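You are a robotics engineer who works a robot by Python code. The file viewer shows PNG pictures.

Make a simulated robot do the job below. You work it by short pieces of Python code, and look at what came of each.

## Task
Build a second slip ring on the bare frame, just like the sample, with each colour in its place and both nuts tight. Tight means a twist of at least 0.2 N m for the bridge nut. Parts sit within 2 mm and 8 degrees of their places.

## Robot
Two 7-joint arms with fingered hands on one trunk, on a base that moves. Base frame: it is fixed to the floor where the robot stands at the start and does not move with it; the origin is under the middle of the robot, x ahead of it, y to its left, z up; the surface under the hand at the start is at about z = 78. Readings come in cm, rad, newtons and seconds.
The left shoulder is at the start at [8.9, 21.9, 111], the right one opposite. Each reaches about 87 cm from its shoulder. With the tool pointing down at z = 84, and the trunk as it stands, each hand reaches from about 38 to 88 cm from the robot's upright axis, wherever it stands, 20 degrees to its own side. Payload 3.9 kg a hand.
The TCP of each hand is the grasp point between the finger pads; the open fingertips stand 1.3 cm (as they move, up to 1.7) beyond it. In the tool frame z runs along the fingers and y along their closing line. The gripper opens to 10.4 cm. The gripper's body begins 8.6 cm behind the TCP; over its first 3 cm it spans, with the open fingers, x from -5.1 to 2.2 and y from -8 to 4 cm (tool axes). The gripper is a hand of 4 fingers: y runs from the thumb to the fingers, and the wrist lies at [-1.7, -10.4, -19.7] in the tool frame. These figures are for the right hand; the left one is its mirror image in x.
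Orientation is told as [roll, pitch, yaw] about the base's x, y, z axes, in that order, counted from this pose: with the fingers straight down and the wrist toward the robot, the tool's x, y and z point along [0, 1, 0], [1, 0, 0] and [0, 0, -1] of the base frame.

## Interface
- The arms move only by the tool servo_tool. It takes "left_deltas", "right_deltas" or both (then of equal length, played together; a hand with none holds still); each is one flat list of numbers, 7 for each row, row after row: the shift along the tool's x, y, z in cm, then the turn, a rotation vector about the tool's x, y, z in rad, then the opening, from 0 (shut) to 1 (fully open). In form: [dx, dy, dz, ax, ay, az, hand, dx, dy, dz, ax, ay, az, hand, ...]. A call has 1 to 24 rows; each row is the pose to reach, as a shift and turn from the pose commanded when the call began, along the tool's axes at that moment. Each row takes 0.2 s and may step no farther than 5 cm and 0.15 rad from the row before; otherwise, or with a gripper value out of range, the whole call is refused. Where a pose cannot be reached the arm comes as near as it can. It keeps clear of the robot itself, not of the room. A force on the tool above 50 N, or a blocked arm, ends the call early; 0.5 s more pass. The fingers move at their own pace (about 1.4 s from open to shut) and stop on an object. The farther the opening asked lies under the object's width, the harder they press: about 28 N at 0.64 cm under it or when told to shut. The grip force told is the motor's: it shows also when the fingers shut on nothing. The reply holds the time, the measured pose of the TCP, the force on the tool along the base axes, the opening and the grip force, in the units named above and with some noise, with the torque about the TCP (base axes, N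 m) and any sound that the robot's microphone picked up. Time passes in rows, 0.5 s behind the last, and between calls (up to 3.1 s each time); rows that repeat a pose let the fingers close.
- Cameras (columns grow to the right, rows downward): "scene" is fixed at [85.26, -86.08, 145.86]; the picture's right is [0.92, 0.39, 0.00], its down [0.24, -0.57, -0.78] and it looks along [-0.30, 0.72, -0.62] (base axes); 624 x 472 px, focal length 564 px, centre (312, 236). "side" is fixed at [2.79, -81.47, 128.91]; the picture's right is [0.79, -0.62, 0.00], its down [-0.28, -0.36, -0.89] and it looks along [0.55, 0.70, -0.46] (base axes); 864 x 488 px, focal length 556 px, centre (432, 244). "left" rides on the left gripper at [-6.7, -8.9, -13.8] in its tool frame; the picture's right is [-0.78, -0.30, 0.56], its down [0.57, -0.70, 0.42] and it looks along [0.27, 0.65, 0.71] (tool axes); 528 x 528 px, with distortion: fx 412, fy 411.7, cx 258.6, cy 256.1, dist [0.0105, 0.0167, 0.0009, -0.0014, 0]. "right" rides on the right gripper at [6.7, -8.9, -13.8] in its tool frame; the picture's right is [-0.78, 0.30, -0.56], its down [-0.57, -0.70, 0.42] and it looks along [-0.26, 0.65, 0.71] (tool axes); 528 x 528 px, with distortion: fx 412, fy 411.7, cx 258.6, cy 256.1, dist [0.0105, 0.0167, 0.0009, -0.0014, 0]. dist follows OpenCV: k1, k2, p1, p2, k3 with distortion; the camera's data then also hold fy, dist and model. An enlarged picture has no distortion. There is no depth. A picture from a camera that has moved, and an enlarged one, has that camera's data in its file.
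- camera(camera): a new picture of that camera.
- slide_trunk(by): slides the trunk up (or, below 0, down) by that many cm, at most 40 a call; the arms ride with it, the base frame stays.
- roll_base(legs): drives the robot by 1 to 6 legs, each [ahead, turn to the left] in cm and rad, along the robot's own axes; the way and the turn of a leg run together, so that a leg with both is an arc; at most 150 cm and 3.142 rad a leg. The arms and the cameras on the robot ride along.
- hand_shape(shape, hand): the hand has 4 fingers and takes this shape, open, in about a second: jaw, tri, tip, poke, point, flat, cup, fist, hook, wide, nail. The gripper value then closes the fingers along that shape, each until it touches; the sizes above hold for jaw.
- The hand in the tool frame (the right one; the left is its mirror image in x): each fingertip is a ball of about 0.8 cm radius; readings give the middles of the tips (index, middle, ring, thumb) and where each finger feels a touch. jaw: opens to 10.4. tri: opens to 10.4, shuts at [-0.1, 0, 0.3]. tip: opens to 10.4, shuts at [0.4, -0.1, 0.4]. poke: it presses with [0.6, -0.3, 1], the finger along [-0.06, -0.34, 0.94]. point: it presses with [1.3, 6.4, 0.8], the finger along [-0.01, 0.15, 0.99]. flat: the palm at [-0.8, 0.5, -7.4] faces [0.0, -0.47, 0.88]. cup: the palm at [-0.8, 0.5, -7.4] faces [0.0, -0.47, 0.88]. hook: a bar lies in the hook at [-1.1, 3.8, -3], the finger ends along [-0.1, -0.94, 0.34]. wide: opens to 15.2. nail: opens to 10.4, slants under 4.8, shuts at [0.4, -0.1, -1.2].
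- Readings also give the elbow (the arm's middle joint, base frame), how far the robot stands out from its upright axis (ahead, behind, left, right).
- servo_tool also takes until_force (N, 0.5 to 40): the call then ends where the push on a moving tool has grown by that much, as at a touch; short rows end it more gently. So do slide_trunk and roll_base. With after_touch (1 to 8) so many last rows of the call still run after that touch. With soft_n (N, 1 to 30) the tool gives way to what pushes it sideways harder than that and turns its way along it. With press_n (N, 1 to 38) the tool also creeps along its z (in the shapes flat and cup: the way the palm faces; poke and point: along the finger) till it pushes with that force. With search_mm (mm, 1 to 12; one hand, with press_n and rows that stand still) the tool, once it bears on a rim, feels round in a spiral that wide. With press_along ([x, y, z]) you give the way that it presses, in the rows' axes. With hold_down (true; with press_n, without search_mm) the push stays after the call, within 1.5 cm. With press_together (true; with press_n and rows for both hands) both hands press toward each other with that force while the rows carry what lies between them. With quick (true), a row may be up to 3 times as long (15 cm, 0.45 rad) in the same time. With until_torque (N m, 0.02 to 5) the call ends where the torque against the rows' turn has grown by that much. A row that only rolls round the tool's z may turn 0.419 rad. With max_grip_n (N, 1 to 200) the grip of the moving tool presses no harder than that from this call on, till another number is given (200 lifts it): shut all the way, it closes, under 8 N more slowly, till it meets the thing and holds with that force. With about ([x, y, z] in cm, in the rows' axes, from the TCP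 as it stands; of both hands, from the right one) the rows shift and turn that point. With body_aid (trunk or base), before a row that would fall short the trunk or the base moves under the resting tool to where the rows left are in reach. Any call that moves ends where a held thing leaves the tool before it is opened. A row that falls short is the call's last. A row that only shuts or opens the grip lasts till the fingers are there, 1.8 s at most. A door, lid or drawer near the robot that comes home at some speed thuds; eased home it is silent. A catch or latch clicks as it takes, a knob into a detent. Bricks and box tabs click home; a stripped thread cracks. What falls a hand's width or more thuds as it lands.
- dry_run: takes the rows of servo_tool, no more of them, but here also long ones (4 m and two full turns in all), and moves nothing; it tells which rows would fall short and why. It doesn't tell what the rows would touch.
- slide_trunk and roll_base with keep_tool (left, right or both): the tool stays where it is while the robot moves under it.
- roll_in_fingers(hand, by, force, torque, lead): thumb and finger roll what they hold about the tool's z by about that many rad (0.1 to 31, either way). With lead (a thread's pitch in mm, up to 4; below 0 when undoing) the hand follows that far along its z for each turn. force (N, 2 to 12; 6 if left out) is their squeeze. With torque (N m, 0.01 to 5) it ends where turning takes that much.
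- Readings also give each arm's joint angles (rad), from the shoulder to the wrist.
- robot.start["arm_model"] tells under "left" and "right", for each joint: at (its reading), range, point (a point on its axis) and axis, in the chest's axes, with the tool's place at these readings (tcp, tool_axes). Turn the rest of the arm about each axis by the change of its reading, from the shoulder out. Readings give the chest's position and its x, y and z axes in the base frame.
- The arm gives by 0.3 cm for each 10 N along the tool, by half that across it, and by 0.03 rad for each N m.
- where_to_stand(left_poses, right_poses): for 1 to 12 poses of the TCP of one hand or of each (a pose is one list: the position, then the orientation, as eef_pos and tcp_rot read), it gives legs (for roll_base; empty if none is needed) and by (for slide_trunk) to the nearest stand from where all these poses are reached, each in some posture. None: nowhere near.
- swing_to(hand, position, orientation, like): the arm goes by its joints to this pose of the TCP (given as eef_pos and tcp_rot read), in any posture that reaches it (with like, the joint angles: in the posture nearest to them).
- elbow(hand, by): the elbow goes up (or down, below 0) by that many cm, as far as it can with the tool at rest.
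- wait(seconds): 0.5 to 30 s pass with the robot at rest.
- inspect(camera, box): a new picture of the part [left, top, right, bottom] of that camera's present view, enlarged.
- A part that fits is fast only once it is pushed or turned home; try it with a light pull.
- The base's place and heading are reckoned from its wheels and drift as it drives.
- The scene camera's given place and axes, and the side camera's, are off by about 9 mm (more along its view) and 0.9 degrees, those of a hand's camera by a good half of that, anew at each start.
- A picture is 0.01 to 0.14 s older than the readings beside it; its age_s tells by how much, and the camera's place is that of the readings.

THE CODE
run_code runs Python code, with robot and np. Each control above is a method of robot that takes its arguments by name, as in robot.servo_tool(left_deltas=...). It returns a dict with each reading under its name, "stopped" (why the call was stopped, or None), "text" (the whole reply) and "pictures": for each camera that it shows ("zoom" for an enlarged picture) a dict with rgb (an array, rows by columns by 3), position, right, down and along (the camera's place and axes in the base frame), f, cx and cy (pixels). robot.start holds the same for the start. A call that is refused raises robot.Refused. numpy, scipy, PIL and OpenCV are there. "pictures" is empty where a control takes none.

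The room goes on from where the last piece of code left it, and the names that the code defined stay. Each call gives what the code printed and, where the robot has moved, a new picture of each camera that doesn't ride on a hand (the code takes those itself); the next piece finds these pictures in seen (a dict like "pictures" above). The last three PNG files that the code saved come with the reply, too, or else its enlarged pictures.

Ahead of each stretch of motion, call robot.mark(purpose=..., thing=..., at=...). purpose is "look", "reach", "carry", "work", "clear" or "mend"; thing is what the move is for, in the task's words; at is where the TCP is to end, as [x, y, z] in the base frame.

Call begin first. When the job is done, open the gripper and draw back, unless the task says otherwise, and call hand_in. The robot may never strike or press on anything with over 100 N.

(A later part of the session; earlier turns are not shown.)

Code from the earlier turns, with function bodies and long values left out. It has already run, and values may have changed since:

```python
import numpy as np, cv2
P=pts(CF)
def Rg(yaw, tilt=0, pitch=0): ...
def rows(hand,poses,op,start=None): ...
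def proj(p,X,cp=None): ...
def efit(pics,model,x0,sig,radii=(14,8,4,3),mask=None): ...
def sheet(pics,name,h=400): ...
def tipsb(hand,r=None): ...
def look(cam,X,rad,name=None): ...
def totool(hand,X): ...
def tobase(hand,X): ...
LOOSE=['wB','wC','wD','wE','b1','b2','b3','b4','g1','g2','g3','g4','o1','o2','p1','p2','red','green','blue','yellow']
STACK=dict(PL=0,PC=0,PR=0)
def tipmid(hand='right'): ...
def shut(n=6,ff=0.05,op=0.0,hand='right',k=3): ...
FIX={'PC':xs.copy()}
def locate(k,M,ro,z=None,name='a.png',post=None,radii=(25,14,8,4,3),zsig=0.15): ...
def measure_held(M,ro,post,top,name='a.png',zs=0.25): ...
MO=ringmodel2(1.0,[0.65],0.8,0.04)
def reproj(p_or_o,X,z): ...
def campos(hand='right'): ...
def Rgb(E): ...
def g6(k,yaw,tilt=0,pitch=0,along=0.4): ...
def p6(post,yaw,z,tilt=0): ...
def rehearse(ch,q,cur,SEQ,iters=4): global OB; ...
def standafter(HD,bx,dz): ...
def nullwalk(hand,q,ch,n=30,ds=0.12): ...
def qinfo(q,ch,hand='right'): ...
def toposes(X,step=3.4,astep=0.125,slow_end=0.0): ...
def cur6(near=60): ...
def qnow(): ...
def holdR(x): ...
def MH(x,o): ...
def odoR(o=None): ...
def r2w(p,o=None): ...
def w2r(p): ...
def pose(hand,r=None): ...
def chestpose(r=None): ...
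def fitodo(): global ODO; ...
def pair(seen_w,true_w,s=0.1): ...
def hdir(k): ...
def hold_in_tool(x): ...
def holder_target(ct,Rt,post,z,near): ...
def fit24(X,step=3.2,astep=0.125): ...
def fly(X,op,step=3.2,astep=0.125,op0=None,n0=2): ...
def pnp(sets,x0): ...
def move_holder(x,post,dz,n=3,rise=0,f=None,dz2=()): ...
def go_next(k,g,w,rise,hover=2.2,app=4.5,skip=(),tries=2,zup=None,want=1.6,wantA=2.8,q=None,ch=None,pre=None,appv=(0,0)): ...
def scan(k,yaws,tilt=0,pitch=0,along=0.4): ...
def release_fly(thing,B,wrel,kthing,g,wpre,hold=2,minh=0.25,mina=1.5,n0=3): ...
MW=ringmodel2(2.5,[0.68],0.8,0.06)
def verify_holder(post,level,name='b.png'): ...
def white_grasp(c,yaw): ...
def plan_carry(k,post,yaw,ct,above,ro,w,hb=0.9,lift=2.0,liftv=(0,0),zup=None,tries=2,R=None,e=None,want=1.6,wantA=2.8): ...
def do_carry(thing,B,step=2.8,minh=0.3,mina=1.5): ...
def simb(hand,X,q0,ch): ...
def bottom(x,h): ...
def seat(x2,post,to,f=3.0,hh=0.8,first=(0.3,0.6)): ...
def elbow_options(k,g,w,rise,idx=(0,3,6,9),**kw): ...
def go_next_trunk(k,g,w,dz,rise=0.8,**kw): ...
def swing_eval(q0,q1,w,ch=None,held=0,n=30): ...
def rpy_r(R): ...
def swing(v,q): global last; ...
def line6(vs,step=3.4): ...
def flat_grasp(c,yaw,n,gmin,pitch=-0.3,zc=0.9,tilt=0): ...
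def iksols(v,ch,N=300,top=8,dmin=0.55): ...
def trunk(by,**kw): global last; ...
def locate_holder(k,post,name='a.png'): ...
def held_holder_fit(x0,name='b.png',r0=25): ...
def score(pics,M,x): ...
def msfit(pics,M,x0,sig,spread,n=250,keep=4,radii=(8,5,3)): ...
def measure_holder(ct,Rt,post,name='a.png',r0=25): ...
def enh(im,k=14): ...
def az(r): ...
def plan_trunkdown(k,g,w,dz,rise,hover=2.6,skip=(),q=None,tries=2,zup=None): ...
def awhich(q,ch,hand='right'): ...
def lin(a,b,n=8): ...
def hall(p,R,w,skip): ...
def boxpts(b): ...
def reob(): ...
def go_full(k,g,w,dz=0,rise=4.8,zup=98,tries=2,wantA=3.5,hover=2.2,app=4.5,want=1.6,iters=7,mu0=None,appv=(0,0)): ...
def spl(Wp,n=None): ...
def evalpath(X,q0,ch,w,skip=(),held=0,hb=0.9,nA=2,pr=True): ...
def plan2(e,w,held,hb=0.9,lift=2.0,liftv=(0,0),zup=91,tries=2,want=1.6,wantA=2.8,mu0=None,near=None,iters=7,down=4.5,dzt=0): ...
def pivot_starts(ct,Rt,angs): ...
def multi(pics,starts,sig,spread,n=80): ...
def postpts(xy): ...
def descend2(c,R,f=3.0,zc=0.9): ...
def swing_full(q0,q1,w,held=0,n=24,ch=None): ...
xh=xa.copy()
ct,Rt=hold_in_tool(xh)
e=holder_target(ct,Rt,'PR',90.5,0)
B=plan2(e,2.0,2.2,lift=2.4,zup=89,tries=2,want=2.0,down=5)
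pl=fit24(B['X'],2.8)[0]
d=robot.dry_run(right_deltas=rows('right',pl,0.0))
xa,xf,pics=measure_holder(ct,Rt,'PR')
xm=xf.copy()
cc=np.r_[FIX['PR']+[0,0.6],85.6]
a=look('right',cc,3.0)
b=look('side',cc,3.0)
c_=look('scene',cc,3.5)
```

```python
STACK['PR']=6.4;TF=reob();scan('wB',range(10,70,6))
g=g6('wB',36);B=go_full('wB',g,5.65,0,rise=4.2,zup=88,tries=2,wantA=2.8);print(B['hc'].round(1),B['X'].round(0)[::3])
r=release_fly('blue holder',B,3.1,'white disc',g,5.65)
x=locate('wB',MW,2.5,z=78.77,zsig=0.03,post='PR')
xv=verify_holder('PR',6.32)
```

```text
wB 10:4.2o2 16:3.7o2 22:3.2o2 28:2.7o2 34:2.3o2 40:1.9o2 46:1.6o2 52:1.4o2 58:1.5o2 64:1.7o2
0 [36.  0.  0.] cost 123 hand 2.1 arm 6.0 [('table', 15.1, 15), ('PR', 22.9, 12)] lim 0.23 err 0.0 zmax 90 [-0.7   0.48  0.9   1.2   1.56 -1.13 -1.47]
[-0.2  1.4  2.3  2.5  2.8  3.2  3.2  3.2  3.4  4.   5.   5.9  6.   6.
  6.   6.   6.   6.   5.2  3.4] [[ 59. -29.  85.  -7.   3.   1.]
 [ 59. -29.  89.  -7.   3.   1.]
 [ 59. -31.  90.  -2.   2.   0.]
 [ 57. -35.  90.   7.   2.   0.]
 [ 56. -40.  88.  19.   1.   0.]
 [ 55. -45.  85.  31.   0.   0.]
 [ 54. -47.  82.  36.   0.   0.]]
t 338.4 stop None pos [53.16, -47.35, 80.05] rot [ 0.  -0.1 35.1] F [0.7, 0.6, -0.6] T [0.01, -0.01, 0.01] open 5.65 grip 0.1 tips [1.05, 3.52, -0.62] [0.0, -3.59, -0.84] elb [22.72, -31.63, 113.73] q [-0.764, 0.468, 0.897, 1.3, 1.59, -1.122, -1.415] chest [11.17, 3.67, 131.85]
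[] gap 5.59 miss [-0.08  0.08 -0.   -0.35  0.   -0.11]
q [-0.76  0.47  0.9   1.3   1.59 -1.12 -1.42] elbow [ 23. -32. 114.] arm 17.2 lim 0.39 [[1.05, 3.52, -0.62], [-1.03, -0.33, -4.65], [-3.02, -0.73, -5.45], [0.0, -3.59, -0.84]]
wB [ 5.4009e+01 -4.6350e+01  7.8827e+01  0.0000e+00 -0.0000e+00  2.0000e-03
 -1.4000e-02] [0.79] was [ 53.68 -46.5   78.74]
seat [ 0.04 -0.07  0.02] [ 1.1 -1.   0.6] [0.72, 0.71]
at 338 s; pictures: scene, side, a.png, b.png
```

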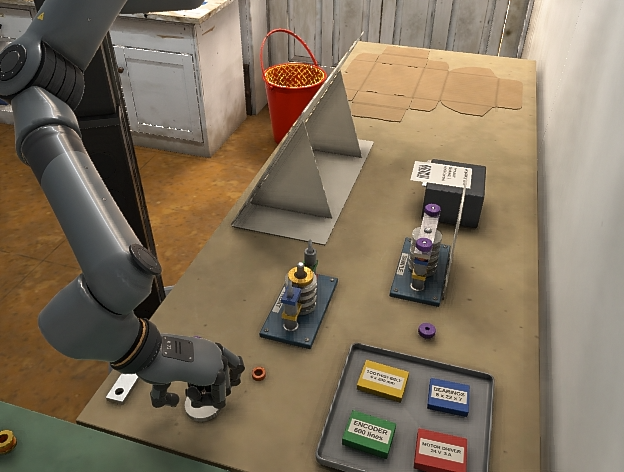

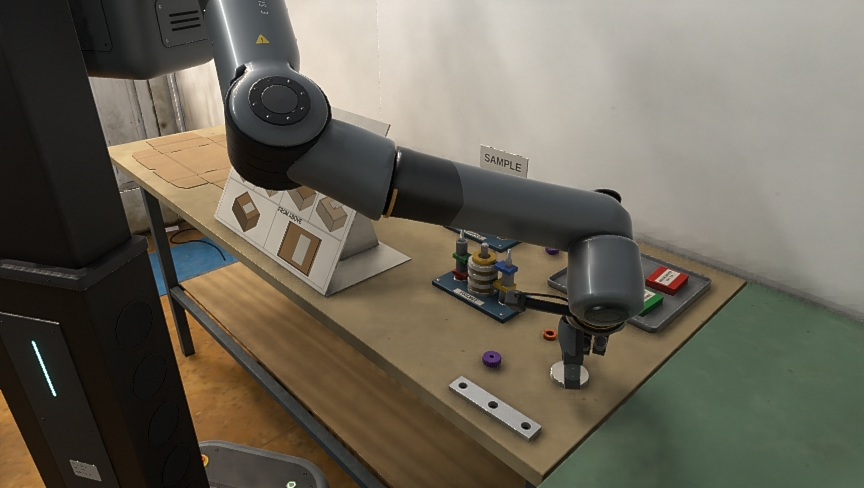

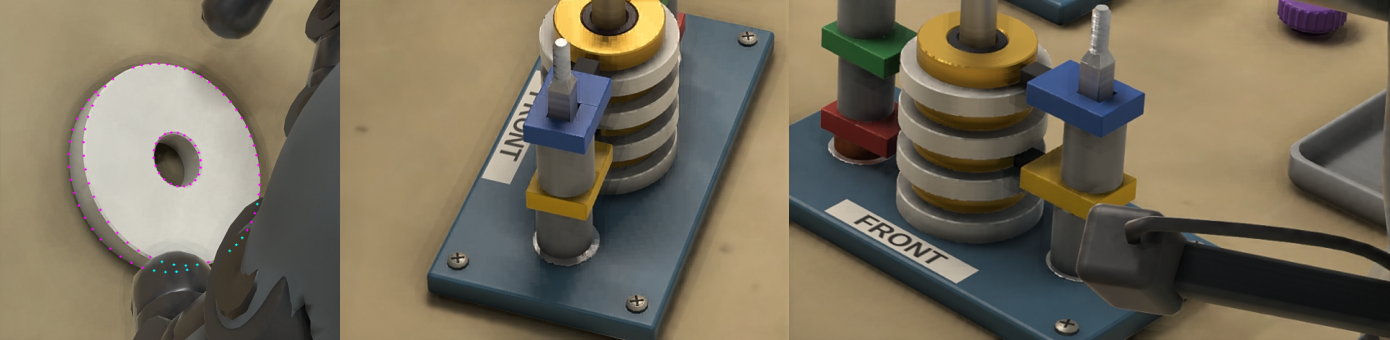

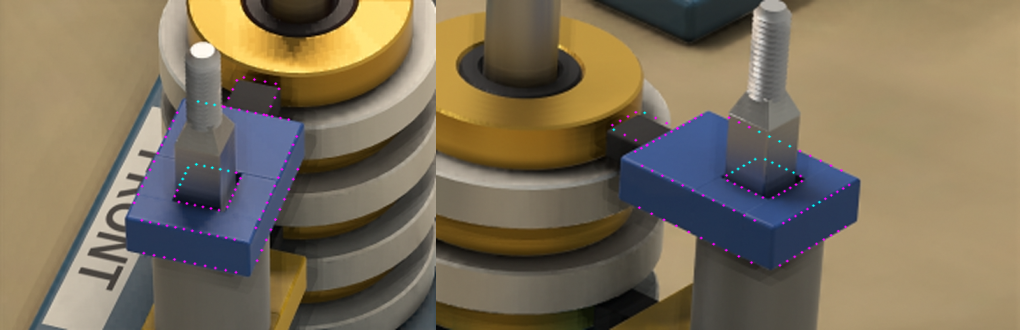

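```python
c=x[:3].copy()
white_grasp(c,36)
print(tipsb('right').round(2),tipmid())
mid=tipmid()[0];ct=np.r_[mid[:2],-0.8];LOOSE.remove('wB');TF=reob()
for yaw in (25,35,45):
    Rp=Rg(yaw,0,-0.6);print(yaw,hall(np.r_[P['PC'][:2],86.5]-Rp@ct,Rp,6.3,('table','PC','stack'))[:2])
Rp=Rg(36,0,-0.6);e=np.r_[np.r_[P['PC'][:2],P['PC'][2]+2.3]-Rp@ct,36,0,-0.6]
B=plan2(e,4.7,2.5,lift=2.0,zup=90,down=3.4)
a=look('right',c,3.8);sheet([a],'a.png',340)
```

```text
t 340.1 stop stopped in row 6 (right hand): the force on the tool changed by as much as was asked; the commanded pose now lies on the row's line, as far along as the tool got pos [53.53, -47.38, 78.3] rot [-0.1 -0.6 35.6] F [1.4, 0.0, 0.6] T [-0.04, 0.03, 0.01] open 5.68 grip 0.0 tips [1.05, 3.52, -0.62] [0.07, -3.63, -0.7] elb [24.06, -32.01, 113.33] q [-0.716, 0.487, 0.892, 1.211, 1.595, -1.122, -1.473] chest [11.17, 3.68, 131.85]
['right_touch: [-, -, -, [0.48, -3.47, 0.33]]'] ball heights [1.01 1.01] off [-0.04  0.04]
t 341.4 stop None pos [53.46, -47.44, 78.0] rot [-0.1 -0.7 35.6] F [-0.6, -0.3, 0.3] T [0.01, -0.02, 0.04] open 5.28 grip 6.2 tips [1.03, 2.9, -0.72] [-0.03, -3.22, -0.93] elb [24.25, -31.62, 113.05] q [-0.707, 0.49, 0.892, 1.192, 1.597, -1.122, -1.487] chest [11.18, 3.66, 131.85]
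['right_touch: [[0.83, 2.41, -0.81], -, -, [0.21, -2.52, -0.76]]'] gap 4.61
[[ 56.01 -44.25  78.75]
 [ 54.63 -47.84  83.43]
 [ 55.43 -49.65  84.21]
 [ 51.69 -48.71  78.89]] (array([ 0.5  , -0.16 , -0.825]), np.float64(4.614668132732431))
25 [('PR', 1.2, [-3.2, -0.6, -5.0, 1.1]), ('stPR', 2.6, [0.0, -4.0, -1.1, 0.9])]
35 [('PR', 1.4, [-3.2, -0.6, -5.0, 1.1]), ('stPL', 1.9, [0.9, 3.8, -1.0, 0.8])]
45 [('stPL', 1.3, [0.9, 3.8, -1.0, 0.8]), ('stPR', 1.4, [0.0, -4.0, -1.1, 0.9])]
hand start 2.4 mid 1.6 end 1.9 | arm 6.0@0/19 | lim 0.24 j1 | err 0.0 | zmax 91 | q [-0.84  0.18  0.66  2.2   1.04 -1.07 -0.67]
hand start 2.4 mid 2.0 end 1.9 | arm 6.0@0/19 | lim 0.25 j1 | err 0.0 | zmax 91 | q [-0.85  0.19  0.65  2.2   1.05 -1.06 -0.66]
down q [-0.82  0.18  0.61  2.11  1.03 -1.   -0.72] elbow [ 17. -26. 111.] arm 11.6 lim 0.33 rows [13]
[[ 54. -47.  78.  36.  -0.  -1.]
 [ 55. -46.  82.  36.   0.  -1.]
 [ 56. -41.  86.  36.   0.  -1.]
 [ 57. -35.  89.  36.   1.  -1.]
 [ 58. -28.  91.  36.   0.  -1.]
 [ 59. -25.  91.  36.   0.  -1.]
 [ 59. -24.  89.  36.   0.  -1.]]
[2.4 3.5 4.  4.6 6.  6.  6.  5.2 3.5 2.4 2.  2.5 2.8 2.8 3.  3.1 3.1 3.
 1.9]
[6. 6. 6. 6. 6. 6. 6. 6. 6. 6. 6. 6. 6. 6. 6. 6. 6. 6. 6.]
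at 341 s; pictures: scene, side, a.png
```

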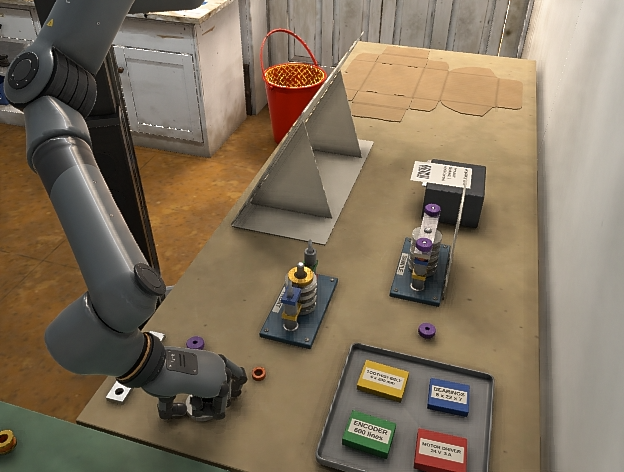

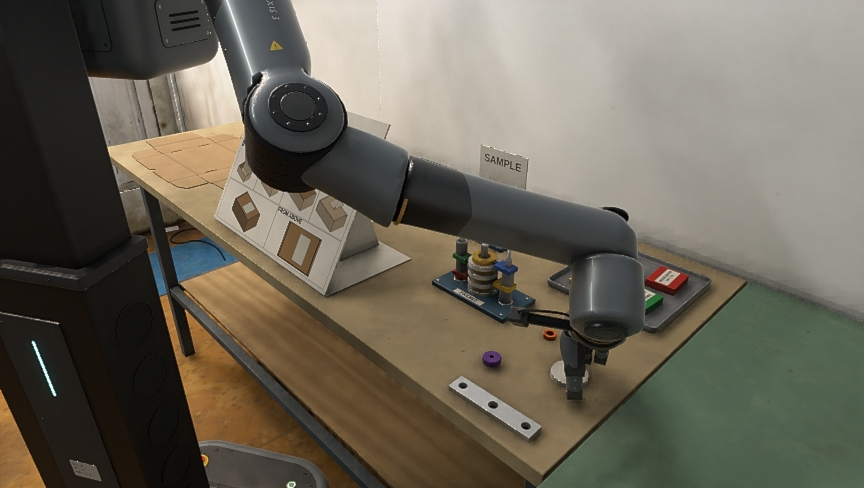

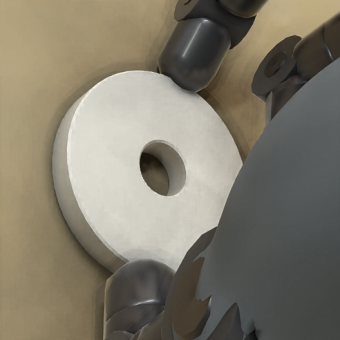

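```python
r=do_carry('white disc',B)
x1,x2=measure_held(MW,2.5,'PC',-0.1)
```

```text
t 344.5 stop None pos [58.2, -25.13, 89.03] rot [ 0.  -0.5 35.5] F [0.5, -0.7, 0.0] T [-0.01, -0.05, 0.02] open 5.3 grip 6.6 tips [1.03, 2.9, -0.72] [0.11, -3.08, -1.0] elb [15.6, -27.87, 113.02] q [-0.88, 0.23, 0.632, 2.192, 1.068, -1.026, -0.646] chest [11.18, 3.64, 131.83]
['right_touch: [[0.9, 2.42, -0.77], -, -, [0.19, -2.48, -0.82]]'] gap 4.46 miss [ 0.2  -0.12 -0.04  0.11  0.    0.08]
hand  [ 5.8494e+01 -2.3846e+01  8.9699e+01  1.0000e-02 -1.7000e-02  0.0000e+00
 -1.1000e-02] [0.86] tool [ 0.64  0.11 -0.67] offset [0.33 0.16]
fixed [ 5.8136e+01 -2.3998e+01  8.9866e+01  8.0000e-03 -1.0000e-02  1.0000e-03
  1.2000e-02] [0.59, 0.8] offset [-0.04 -0.  ]
at 344 s; pictures: scene, side, a.png
```

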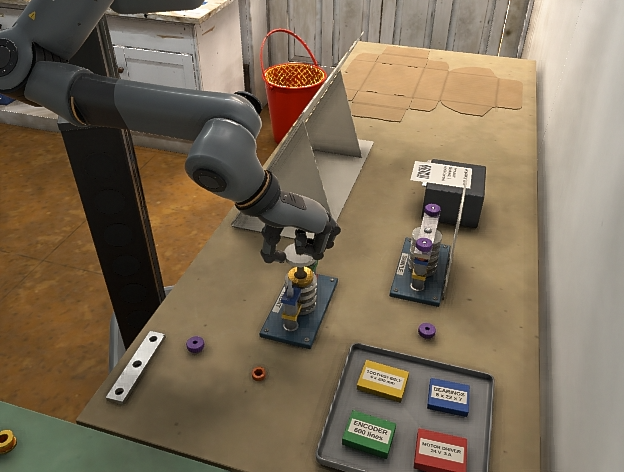

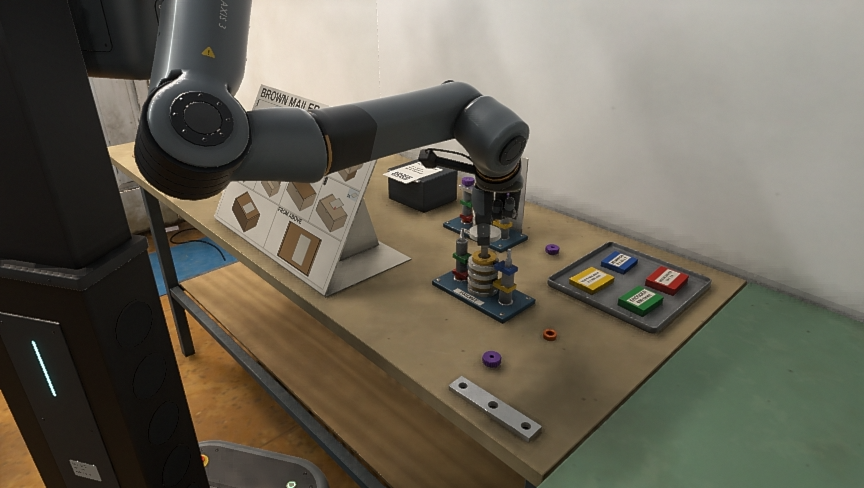

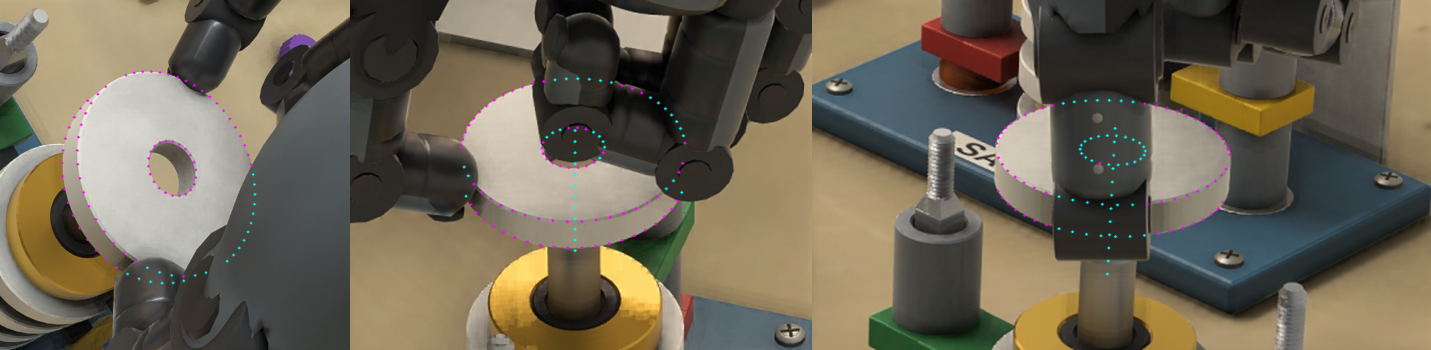

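```python
h,Rh=pose('right');robot.mark(purpose='carry',thing='white disc',at=[float(v) for v in w2r(h+[0,0,-3.4])])
r=seat(x2,'PC',86.45,first=(0.35,0.8))
sheet([look('right',np.r_[P['PC'][:2],86.5],3.8),look('scene',np.r_[P['PC'][:2],86],5),look('side',np.r_[P['PC'][:2],86],5)],'a.png',360)
STACK['PC']=7.2;TF=reob();scan('o2',range(-30,100,10))
for yaw in (-5,6,15,25,35):
    Rp=Rg(yaw);print(yaw,hall(np.r_[P['PR'][:2],86.6]-Rp@[0.45,-0.2,-1.1],Rp,3.1,('table','PR','stPR'))[:2])
```

```text
t 346.4 stop None pos [58.04, -25.05, 85.55] rot [ 0.2  0.1 35.5] F [0.0, -1.1, -0.2] T [0.01, 0.02, -0.02] open 5.27 grip 6.2 tips [0.99, 2.97, -0.9] [0.14, -3.2, -1.04] elb [16.55, -27.12, 112.39] q [-0.845, 0.223, 0.583, 2.107, 1.038, -0.977, -0.689] chest [11.19, 3.63, 131.84]
['right_touch: [[0.92, 2.38, -0.83], -, -, [0.22, -2.49, -0.77]]'] went down 3.48
o2 -30:3.7plat -20:4.3plat -10:4.7p1 0:4.7p1 10:4.9p1 20:4.3plat 30:3.6plat 40:3.1plat 50:2.6plat 60:2.2plat 70:2.0plat 80:1.8plat 90:1.8plat
-5 [('stack', 1.7, [0.0, -3.2, -1.6, 1.1]), ('PC', 3.8, [0.0, -3.2, -1.6, 1.1])]
6 [('stack', 1.4, [0.9, 2.2, -1.0, 0.8]), ('PC', 3.5, [0.9, 2.2, -1.0, 0.8])]
15 [('stack', 1.0, [1.0, 3.0, -1.5, 1.0]), ('PC', 3.1, [0.9, 2.2, -1.0, 0.8])]
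25 [('stack', 0.5, [1.0, 3.0, -1.5, 1.0]), ('PC', 2.7, [1.0, 3.0, -1.5, 1.0])]
35 [('stack', 0.0, [1.0, 3.0, -1.5, 1.0]), ('PC', 2.1, [1.0, 3.0, -1.5, 1.0])]
at 346 s; pictures: scene, side, a.png
```

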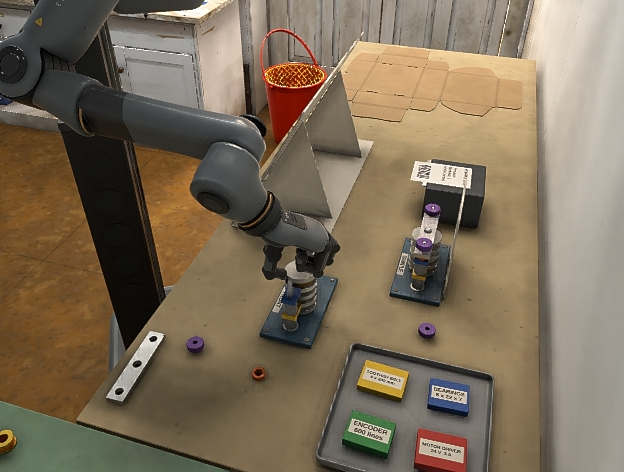

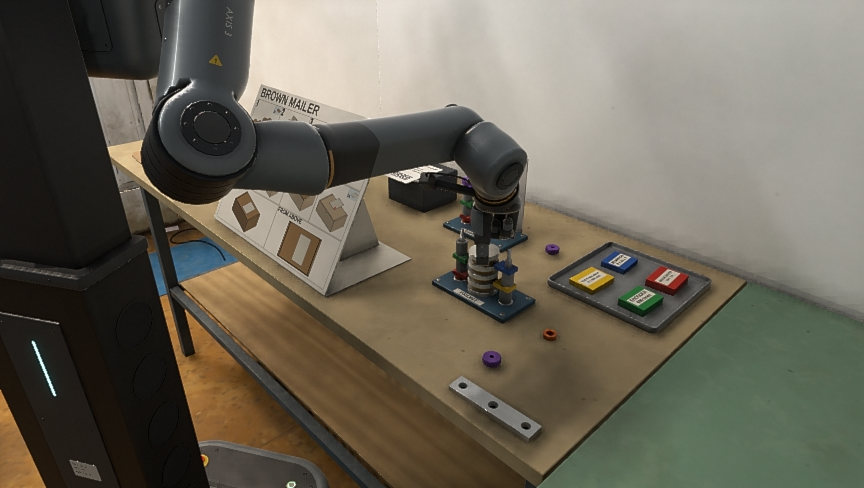

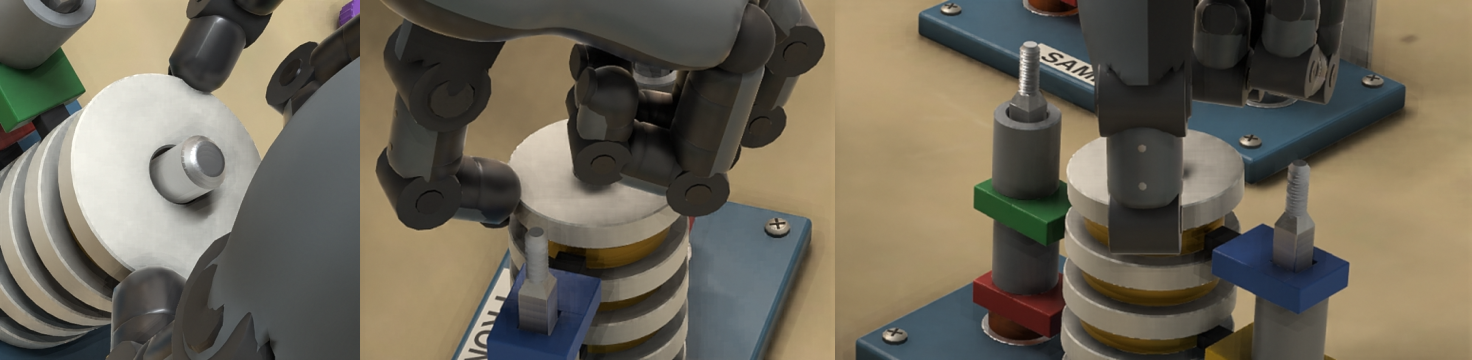

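```python
g=g6('o2',16);B=go_full('o2',g,3.6,0,rise=3.6,zup=88,tries=2,wantA=2.8,want=2.0);print(B['hc'].round(1),B['X'].round(0)[::3])
E=evalpath(B['X'],qnow(),chestpose(),6.4,('o2',));assert E['hc'][3:].min()>1.2
r=release_fly('white disc',B,6.4,'orange spacer',g,3.0)
x=locate('o2',MO,1.2,z=78.77,zsig=0.03,post='PC')
```

```text
0 [16.  0.  0.] cost 182 hand 2.0 arm 6.0 [('PR', 13.2, 13), ('stPR', 14.9, 13)] lim 0.26 err 0.0 zmax 90 [-0.72  0.27  0.76  1.61  1.18 -0.82 -0.81]
[-0.6  1.   2.2  2.6  2.6  2.5  2.4  2.5  2.1  2.   3.   4.4  5.1  5.7
  6.   6.   5.2] [[ 59. -24.  86.  36.   0.   0.]
 [ 59. -25.  90.  36.   0.   0.]
 [ 59. -27.  90.  31.  -0.   0.]
 [ 59. -33.  89.  23.  -0.   0.]
 [ 59. -37.  86.  18.  -0.   0.]
 [ 59. -39.  82.  16.   0.   0.]]
hc [0.  1.4 2.9 3.  3.  3.  3.2 3.4 3.  2.8 3.4 4.5 5.2 6.  6.  5.8 4.3] 
ac [9. 9. 9. 9. 9. 9. 9. 9. 9. 9. 9. 9. 9. 9. 9. 9. 9.] 
lim 0.26 err 0.00 q [-0.75  0.27  0.78  1.68  1.17 -0.85 -0.76] elbow [ 20. -28. 111.] arm 14.2 lim 0.40
t 350.3 stop None pos [57.93, -40.09, 80.17] rot [-0.1 -0.1 15.4] F [-0.3, 0.2, -0.3] T [0.02, -0.02, 0.0] open 2.97 grip 0.0 tips [0.91, 2.15, -1.15] [0.11, -2.36, -1.28] elb [19.33, -27.88, 111.26] q [-0.764, 0.279, 0.77, 1.681, 1.176, -0.845, -0.756] chest [11.2, 3.65, 131.84]
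[] gap 2.98 miss [ 0.16 -0.08  0.12 -0.06 -0.11 -0.06]
q [-0.76  0.28  0.77  1.68  1.18 -0.84 -0.76] elbow [ 20. -28. 111.] arm 14.4 lim 0.39 [[0.91, 2.15, -1.15], [-1.03, -0.4, -4.53], [-3.07, -0.71, -5.45], [0.11, -2.36, -1.28]]
o2 [ 5.8429e+01 -3.8851e+01  7.8782e+01  0.0000e+00 -0.0000e+00  2.0000e-03
 -4.7000e-02] [0.86] was [ 58.25 -38.92  78.78]
at 350 s; pictures: scene, side, a.png
```

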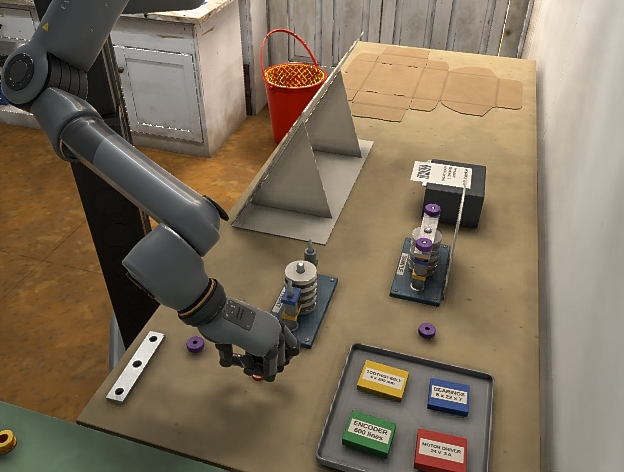

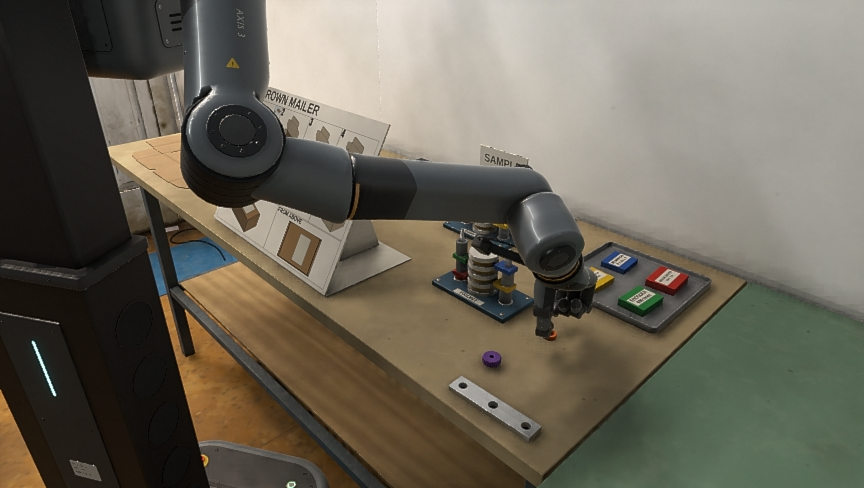

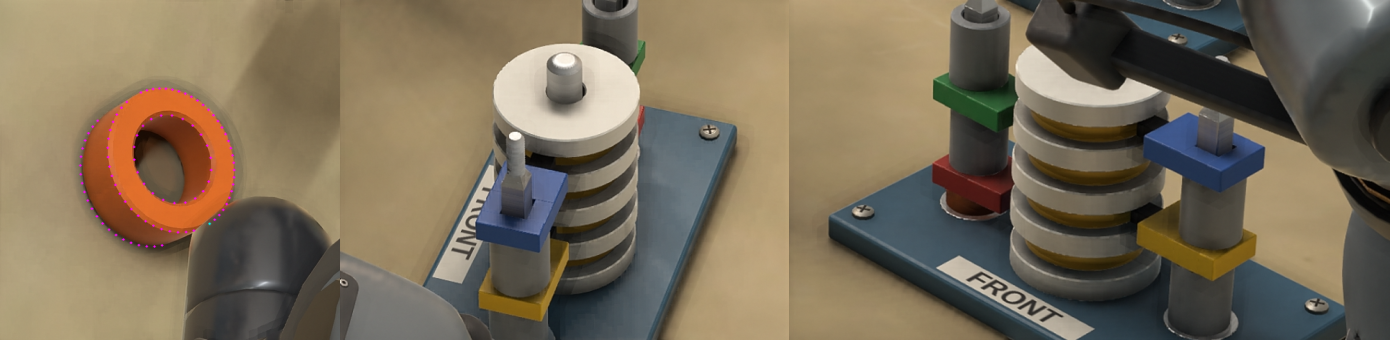

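```python
c=x[:3].copy();r,hts=descend2(c,Rg(16,0,-1.0));assert r['stopped'] and hts.max()<1.25
r=shut(5,ff=0.1);print(tipsb('right').round(2));assert tipmid()[1]>1.2
mid=tipmid()[0];ct=np.r_[mid[:2],-1.1];LOOSE.remove('o2');TF=reob()
Rp=Rg(16,0,-1);e=np.r_[np.r_[P['PR'][:2],P['PR'][2]+1.9]-Rp@ct,16,0,-1]
B=plan2(e,1.6,1.0,lift=2.4,zup=89,down=4,want=2.0)
a=look('right',c,2.4);sheet([a],'a.png',340)
```

```text
t 352.5 stop stopped in row 9 (right hand): the force on the tool changed by as much as was asked; the commanded pose now lies on the row's line, as far along as the tool got pos [57.8, -39.82, 77.67] rot [ 0.  -0.7 15.4] F [1.8, 0.1, 0.4] T [-0.01, -0.01, -0.01] open 2.99 grip 0.0 tips [0.91, 2.15, -1.15] [0.11, -2.36, -1.28] elb [20.3, -27.7, 110.64] q [-0.726, 0.278, 0.756, 1.595, 1.208, -0.803, -0.834] chest [11.17, 3.67, 131.83]
['right_touch: [-, -, -, [0.64, -1.9, -0.42]]'] [0.9  0.97] off [-0.14  0.19] [('PR', 13.3, 13), ('table', 14.8, 15)]
t 354.4 stop None pos [57.83, -40.02, 77.56] rot [ 0.  -0.9 15.4] F [-0.5, 0.7, 1.8] T [0.03, -0.04, 0.03] open 1.47 grip 5.2 tips [0.79, 1.17, -1.22] [-0.05, -1.73, -1.38] elb [20.3, -27.7, 110.64] q [-0.726, 0.278, 0.756, 1.593, 1.21, -0.801, -0.838] chest [11.16, 3.68, 131.84]
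['right_touch: [[0.8, 0.76, -1.07], -, -, [0.14, -1.16, -1.11]]'] gap 1.42
[[ 59.46 -38.24  78.8 ]
 [ 58.56 -40.53  82.95]
 [ 58.61 -42.42  83.7 ]
 [ 56.91 -39.85  78.91]]
hand start 4.6 mid 2.4 end 0.9 | arm 6.0@0/14 | lim 0.27 j1 | err 0.0 | zmax 91 | q [-0.86  0.13  0.69  2.18  0.88 -0.95 -0.37]
hand start 4.6 mid 2.4 end 0.9 | arm 6.0@0/14 | lim 0.26 j1 | err 0.0 | zmax 91 | q [-0.86  0.13  0.68  2.18  0.88 -0.95 -0.37]
down q [-0.82  0.12  0.64  2.07  0.86 -0.88 -0.43] elbow [ 16. -25. 111.] arm 10.4 lim 0.33 rows [10]
[[ 59. -39.  78.  16.   0.  -1.]
 [ 59. -38.  83.  16.  -0.  -1.]
 [ 59. -34.  89.  16.  -0.  -1.]
 [ 59. -31.  91.  16.  -0.  -1.]
 [ 59. -29.  90.  16.   0.  -1.]]
[4.6 5.3 5.6 5.  4.2 3.5 2.8 2.5 2.6 2.6 2.6 2.4 2.1 0.9]
[6. 6. 6. 6. 6. 6. 6. 6. 6. 6. 6. 6. 6. 6.]
at 354 s; pictures: scene, side, a.png
```

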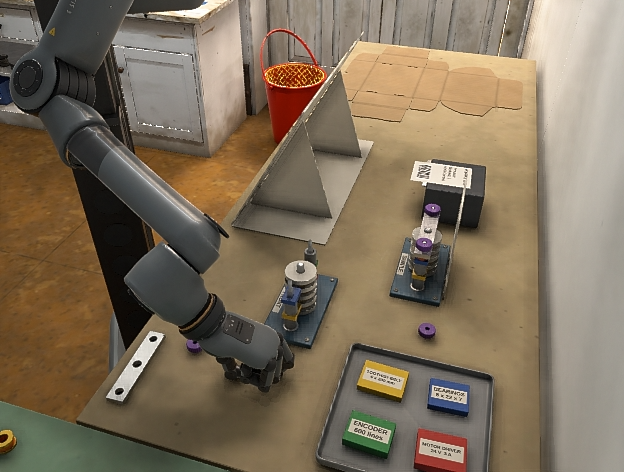

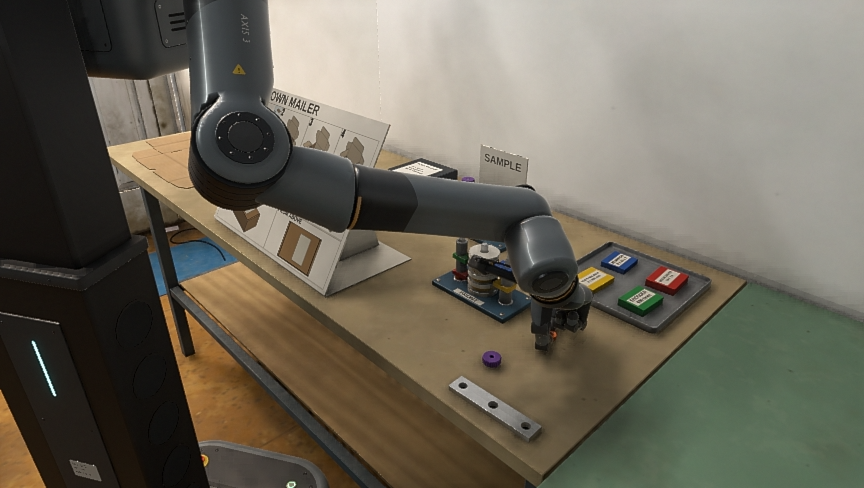

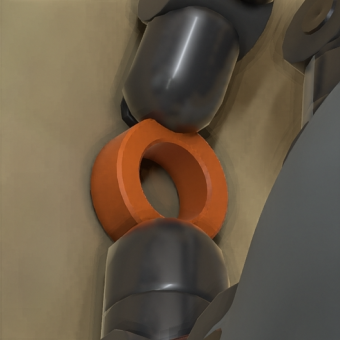

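```python
r=do_carry('orange spacer',B)
c0=tobase('right',np.r_[tipmid()[0][:2],-1.1]);a=look('right',c0-[0,0,0.3],2.0);b=look('scene',c0-[0,0,0.9],2.4);c_=look('side',c0-[0,0,0.9],2.2)
x1,q=efit([a],MO,np.r_[c0,0,0,0,0],[.3,.3,.03,0.15,0.15,0.002,0.02],radii=(30,20,12,8,4,3));print('hand',x1.round(3),q,totool('right',x1[:3]).round(2),(x1[:2]-P['PR'][:2]).round(2))
x2,q=efit([c_],MO,np.r_[x1[:2]-[0.3,0.12],x1[2:5],0,0],[.15,.15,.05,0.04,0.04,0.002,0.02],radii=(14,10,6,4,3));print('side',x2.round(3),q,(x2[:2]-FIX['PR']).round(2))
X=MO(x2,np.array(b['position']))[0];b['ov']=(proj(b,X),np.zeros(len(X),bool))
sheet([a,b,c_],'a.png',360)
```

```text
t 356.9 stop None pos [58.27, -29.8, 89.15] rot [ 0.1 -0.7 15.3] F [0.5, 0.7, -0.3] T [-0.01, 0.0, 0.02] open 1.42 grip 4.6 tips [0.79, 1.17, -1.22] [-0.05, -1.73, -1.38] elb [14.44, -25.83, 112.19] q [-0.873, 0.138, 0.677, 2.178, 0.874, -0.948, -0.361] chest [11.18, 3.65, 131.84]
['right_touch: [[0.81, 0.68, -1.24], -, -, [0.13, -1.07, -1.22]]'] gap 1.42 miss [-0.16  0.15 -0.12 -0.12  0.11  0.26]
hand [ 5.8766e+01 -2.8795e+01  9.0238e+01 -9.0000e-03 -2.5000e-02  0.0000e+00
 -4.9000e-02] [0.72] [ 0.33 -0.04 -1.09] [0.08 0.18]
side [ 5.8581e+01 -2.8797e+01  9.0275e+01 -4.2000e-02 -4.1000e-02  0.0000e+00
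 -2.0000e-02] [0.65] [-0.12  0.17]
at 357 s; pictures: scene, side, a.png
```

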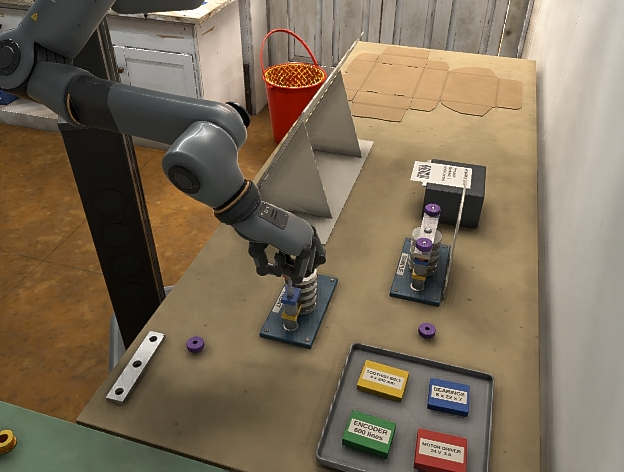

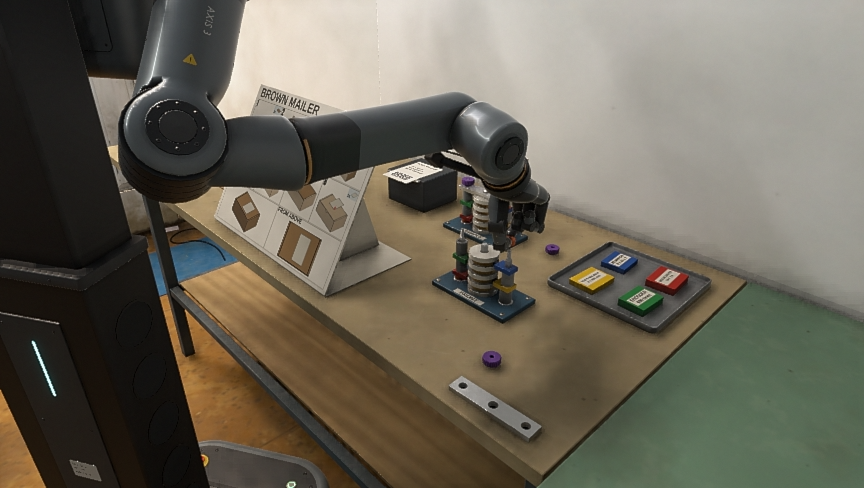

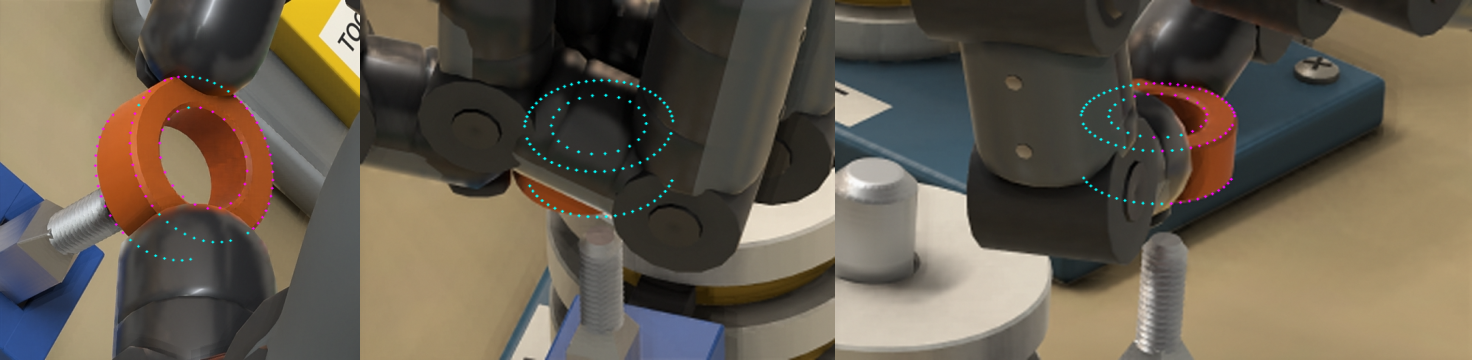

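```python
xm=np.r_[FIX['PR']+[-0.22,0.05],90.3,-0.015,-0.025]
r=seat(xm,'PR',86.55,first=(0.25,0.55))
sheet([look('right',np.r_[P['PR'][:2],86.3],2.6),look('scene',np.r_[P['PR'][:2],86],3.5),look('side',np.r_[P['PR'][:2],86],3.2)],'a.png',360)
print({k:P[k].round(2) for k in P if k.startswith('bh') or k in('p1','p2')})
sheet([look('scene',P['bh2'],9),look('side',P['bh2'],8),look('side',np.r_[74,-7,87],7.5),look('scene',np.r_[74,-7,87],7.5)],'b.png',460)
```

```text
t 359.2 stop None pos [58.55, -29.85, 85.46] rot [ 1.   0.1 15.2] F [0.1, -0.2, 0.2] T [-0.01, 0.0, -0.01] open 1.42 grip 5.3 tips [0.79, 1.17, -1.22] [0.06, -1.81, -1.31] elb [15.67, -25.06, 111.29] q [-0.819, 0.14, 0.646, 2.068, 0.864, -0.911, -0.408] chest [11.15, 3.75, 131.93]
['right_touch: [[0.85, 0.75, -1.19], -, -, [0.12, -1.14, -1.13]]'] went down 3.69
{'p1': array([ 47.11, -38.21,  79.36]), 'bh1': array([ 40.54, -39.75,  78.76]), 'bh2': array([ 41.27, -44.71,  78.76]), 'bh3': array([ 42.01, -49.65,  78.76]), 'p2': array([ 78.57, -21.25,  79.36])}
at 359 s; pictures: scene, side, a.png, b.png
```

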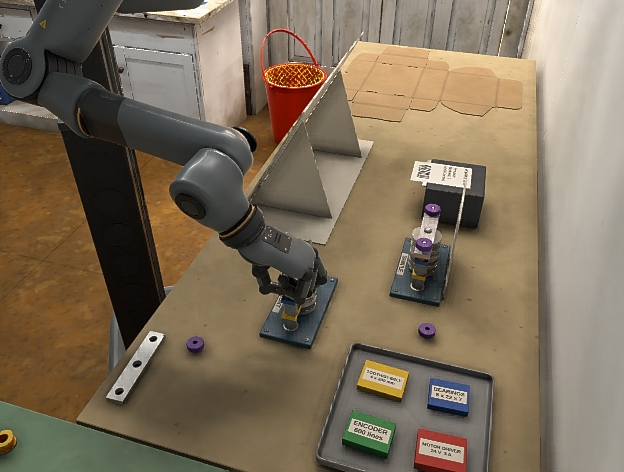

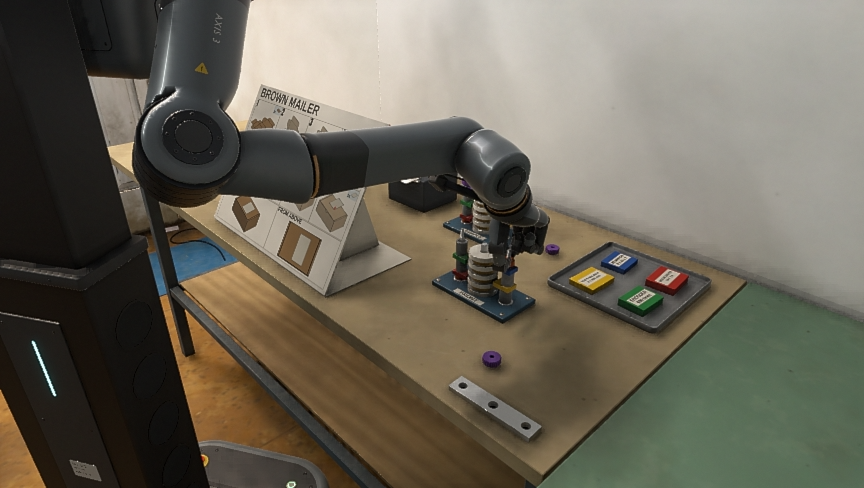

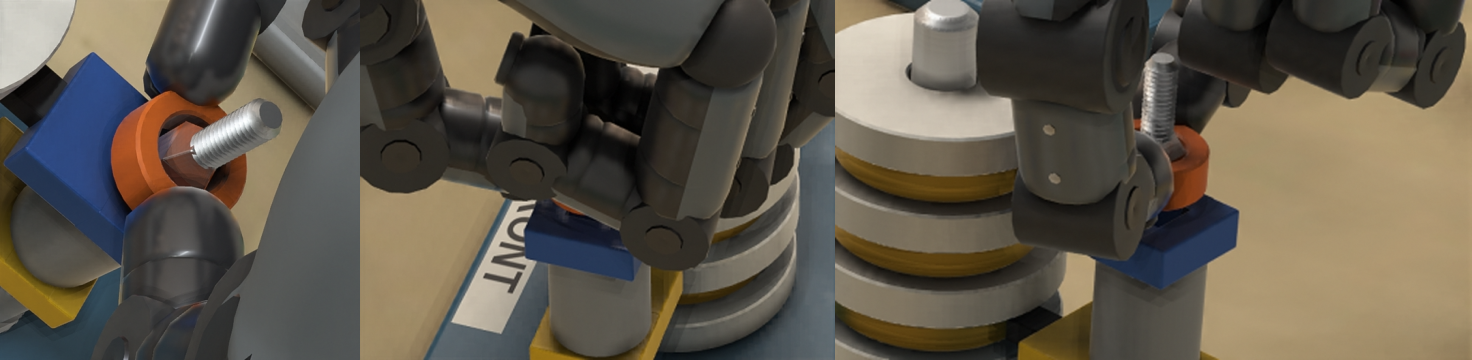

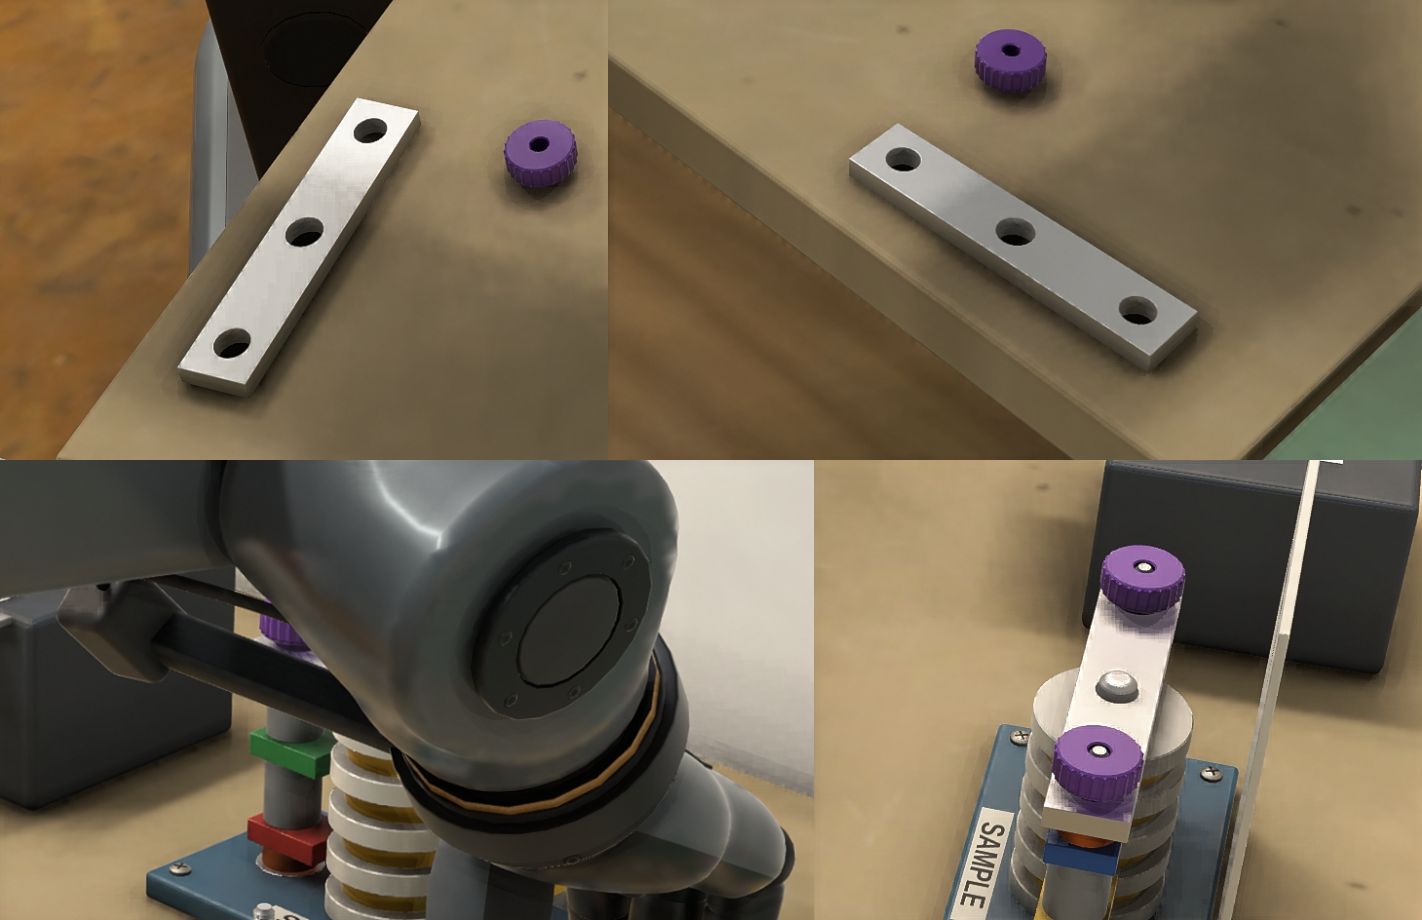

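```python
STACK['PR']=7.2;TF=reob()
BD=dict(L=6.35,W=1.2,H=0.8,r=0.62,rc=0.65)
def bridgemodel(x,cam,D=None,sel=None):
    D=D or BD;L,Wd,H=D['L'],D['W'],D['H'];R=holdR(x);c=(np.array(cam)-x[:3])@R;X=[];T=[]
    def seg(a,b,n):
        a=np.array(a,float);b=np.array(b,float)
        for t in np.linspace(0.06,0.94,n): X.append(a+(b-a)*t);T.append((b-a)/np.linalg.norm(b-a))
    for s in(-1,1): seg([-L,s*Wd,0],[L,s*Wd,0],36);seg([s*L,-Wd,0],[s*L,Wd,0],9)
    s=np.sign(c[1]);seg([-L,s*Wd,-H],[L,s*Wd,-H],30);s=np.sign(c[0]);seg([s*L,-Wd,-H],[s*L,Wd,-H],8)
    for u,r in((-5,D['r']),(0,D['rc']),(5,D['r'])):
        for t in np.linspace(0,2*np.pi,20,endpoint=False): X.append([u+r*np.cos(t),r*np.sin(t),0]);T.append([-np.sin(t),np.cos(t),0])
    return np.array(X)@R.T+x[:3],np.array(T)@R.T
def MBRD(x,cam): return bridgemodel(x[:6],cam,dict(L=x[6],W=x[7],H=x[8],r=x[9],rc=x[10]))
ps=[look('scene',P['bh2'],7.5),look('side',P['bh2'],7)]
xb,q=efit(ps,MBRD,np.r_[P['bh2'],0,0,np.radians(98.45),6.35,1.2,0.8,0.62,0.65],[.3,.3,.2,.003,.003,.05,.3,.2,.1,.1,.1],radii=(12,8,5,3));print(xb.round(3),np.degrees(xb[5]),q)
sheet(ps,'a.png',520)
```

```text
[ 4.1294e+01 -4.4702e+01  7.8717e+01 -0.0000e+00 -4.0000e-03  1.7140e+00
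  6.4030e+00  1.2870e+00  7.5300e-01  6.1600e-01  6.6500e-01] 98.20681787285633 [0.98, 1.0]
at 359 s; pictures: a.png
```

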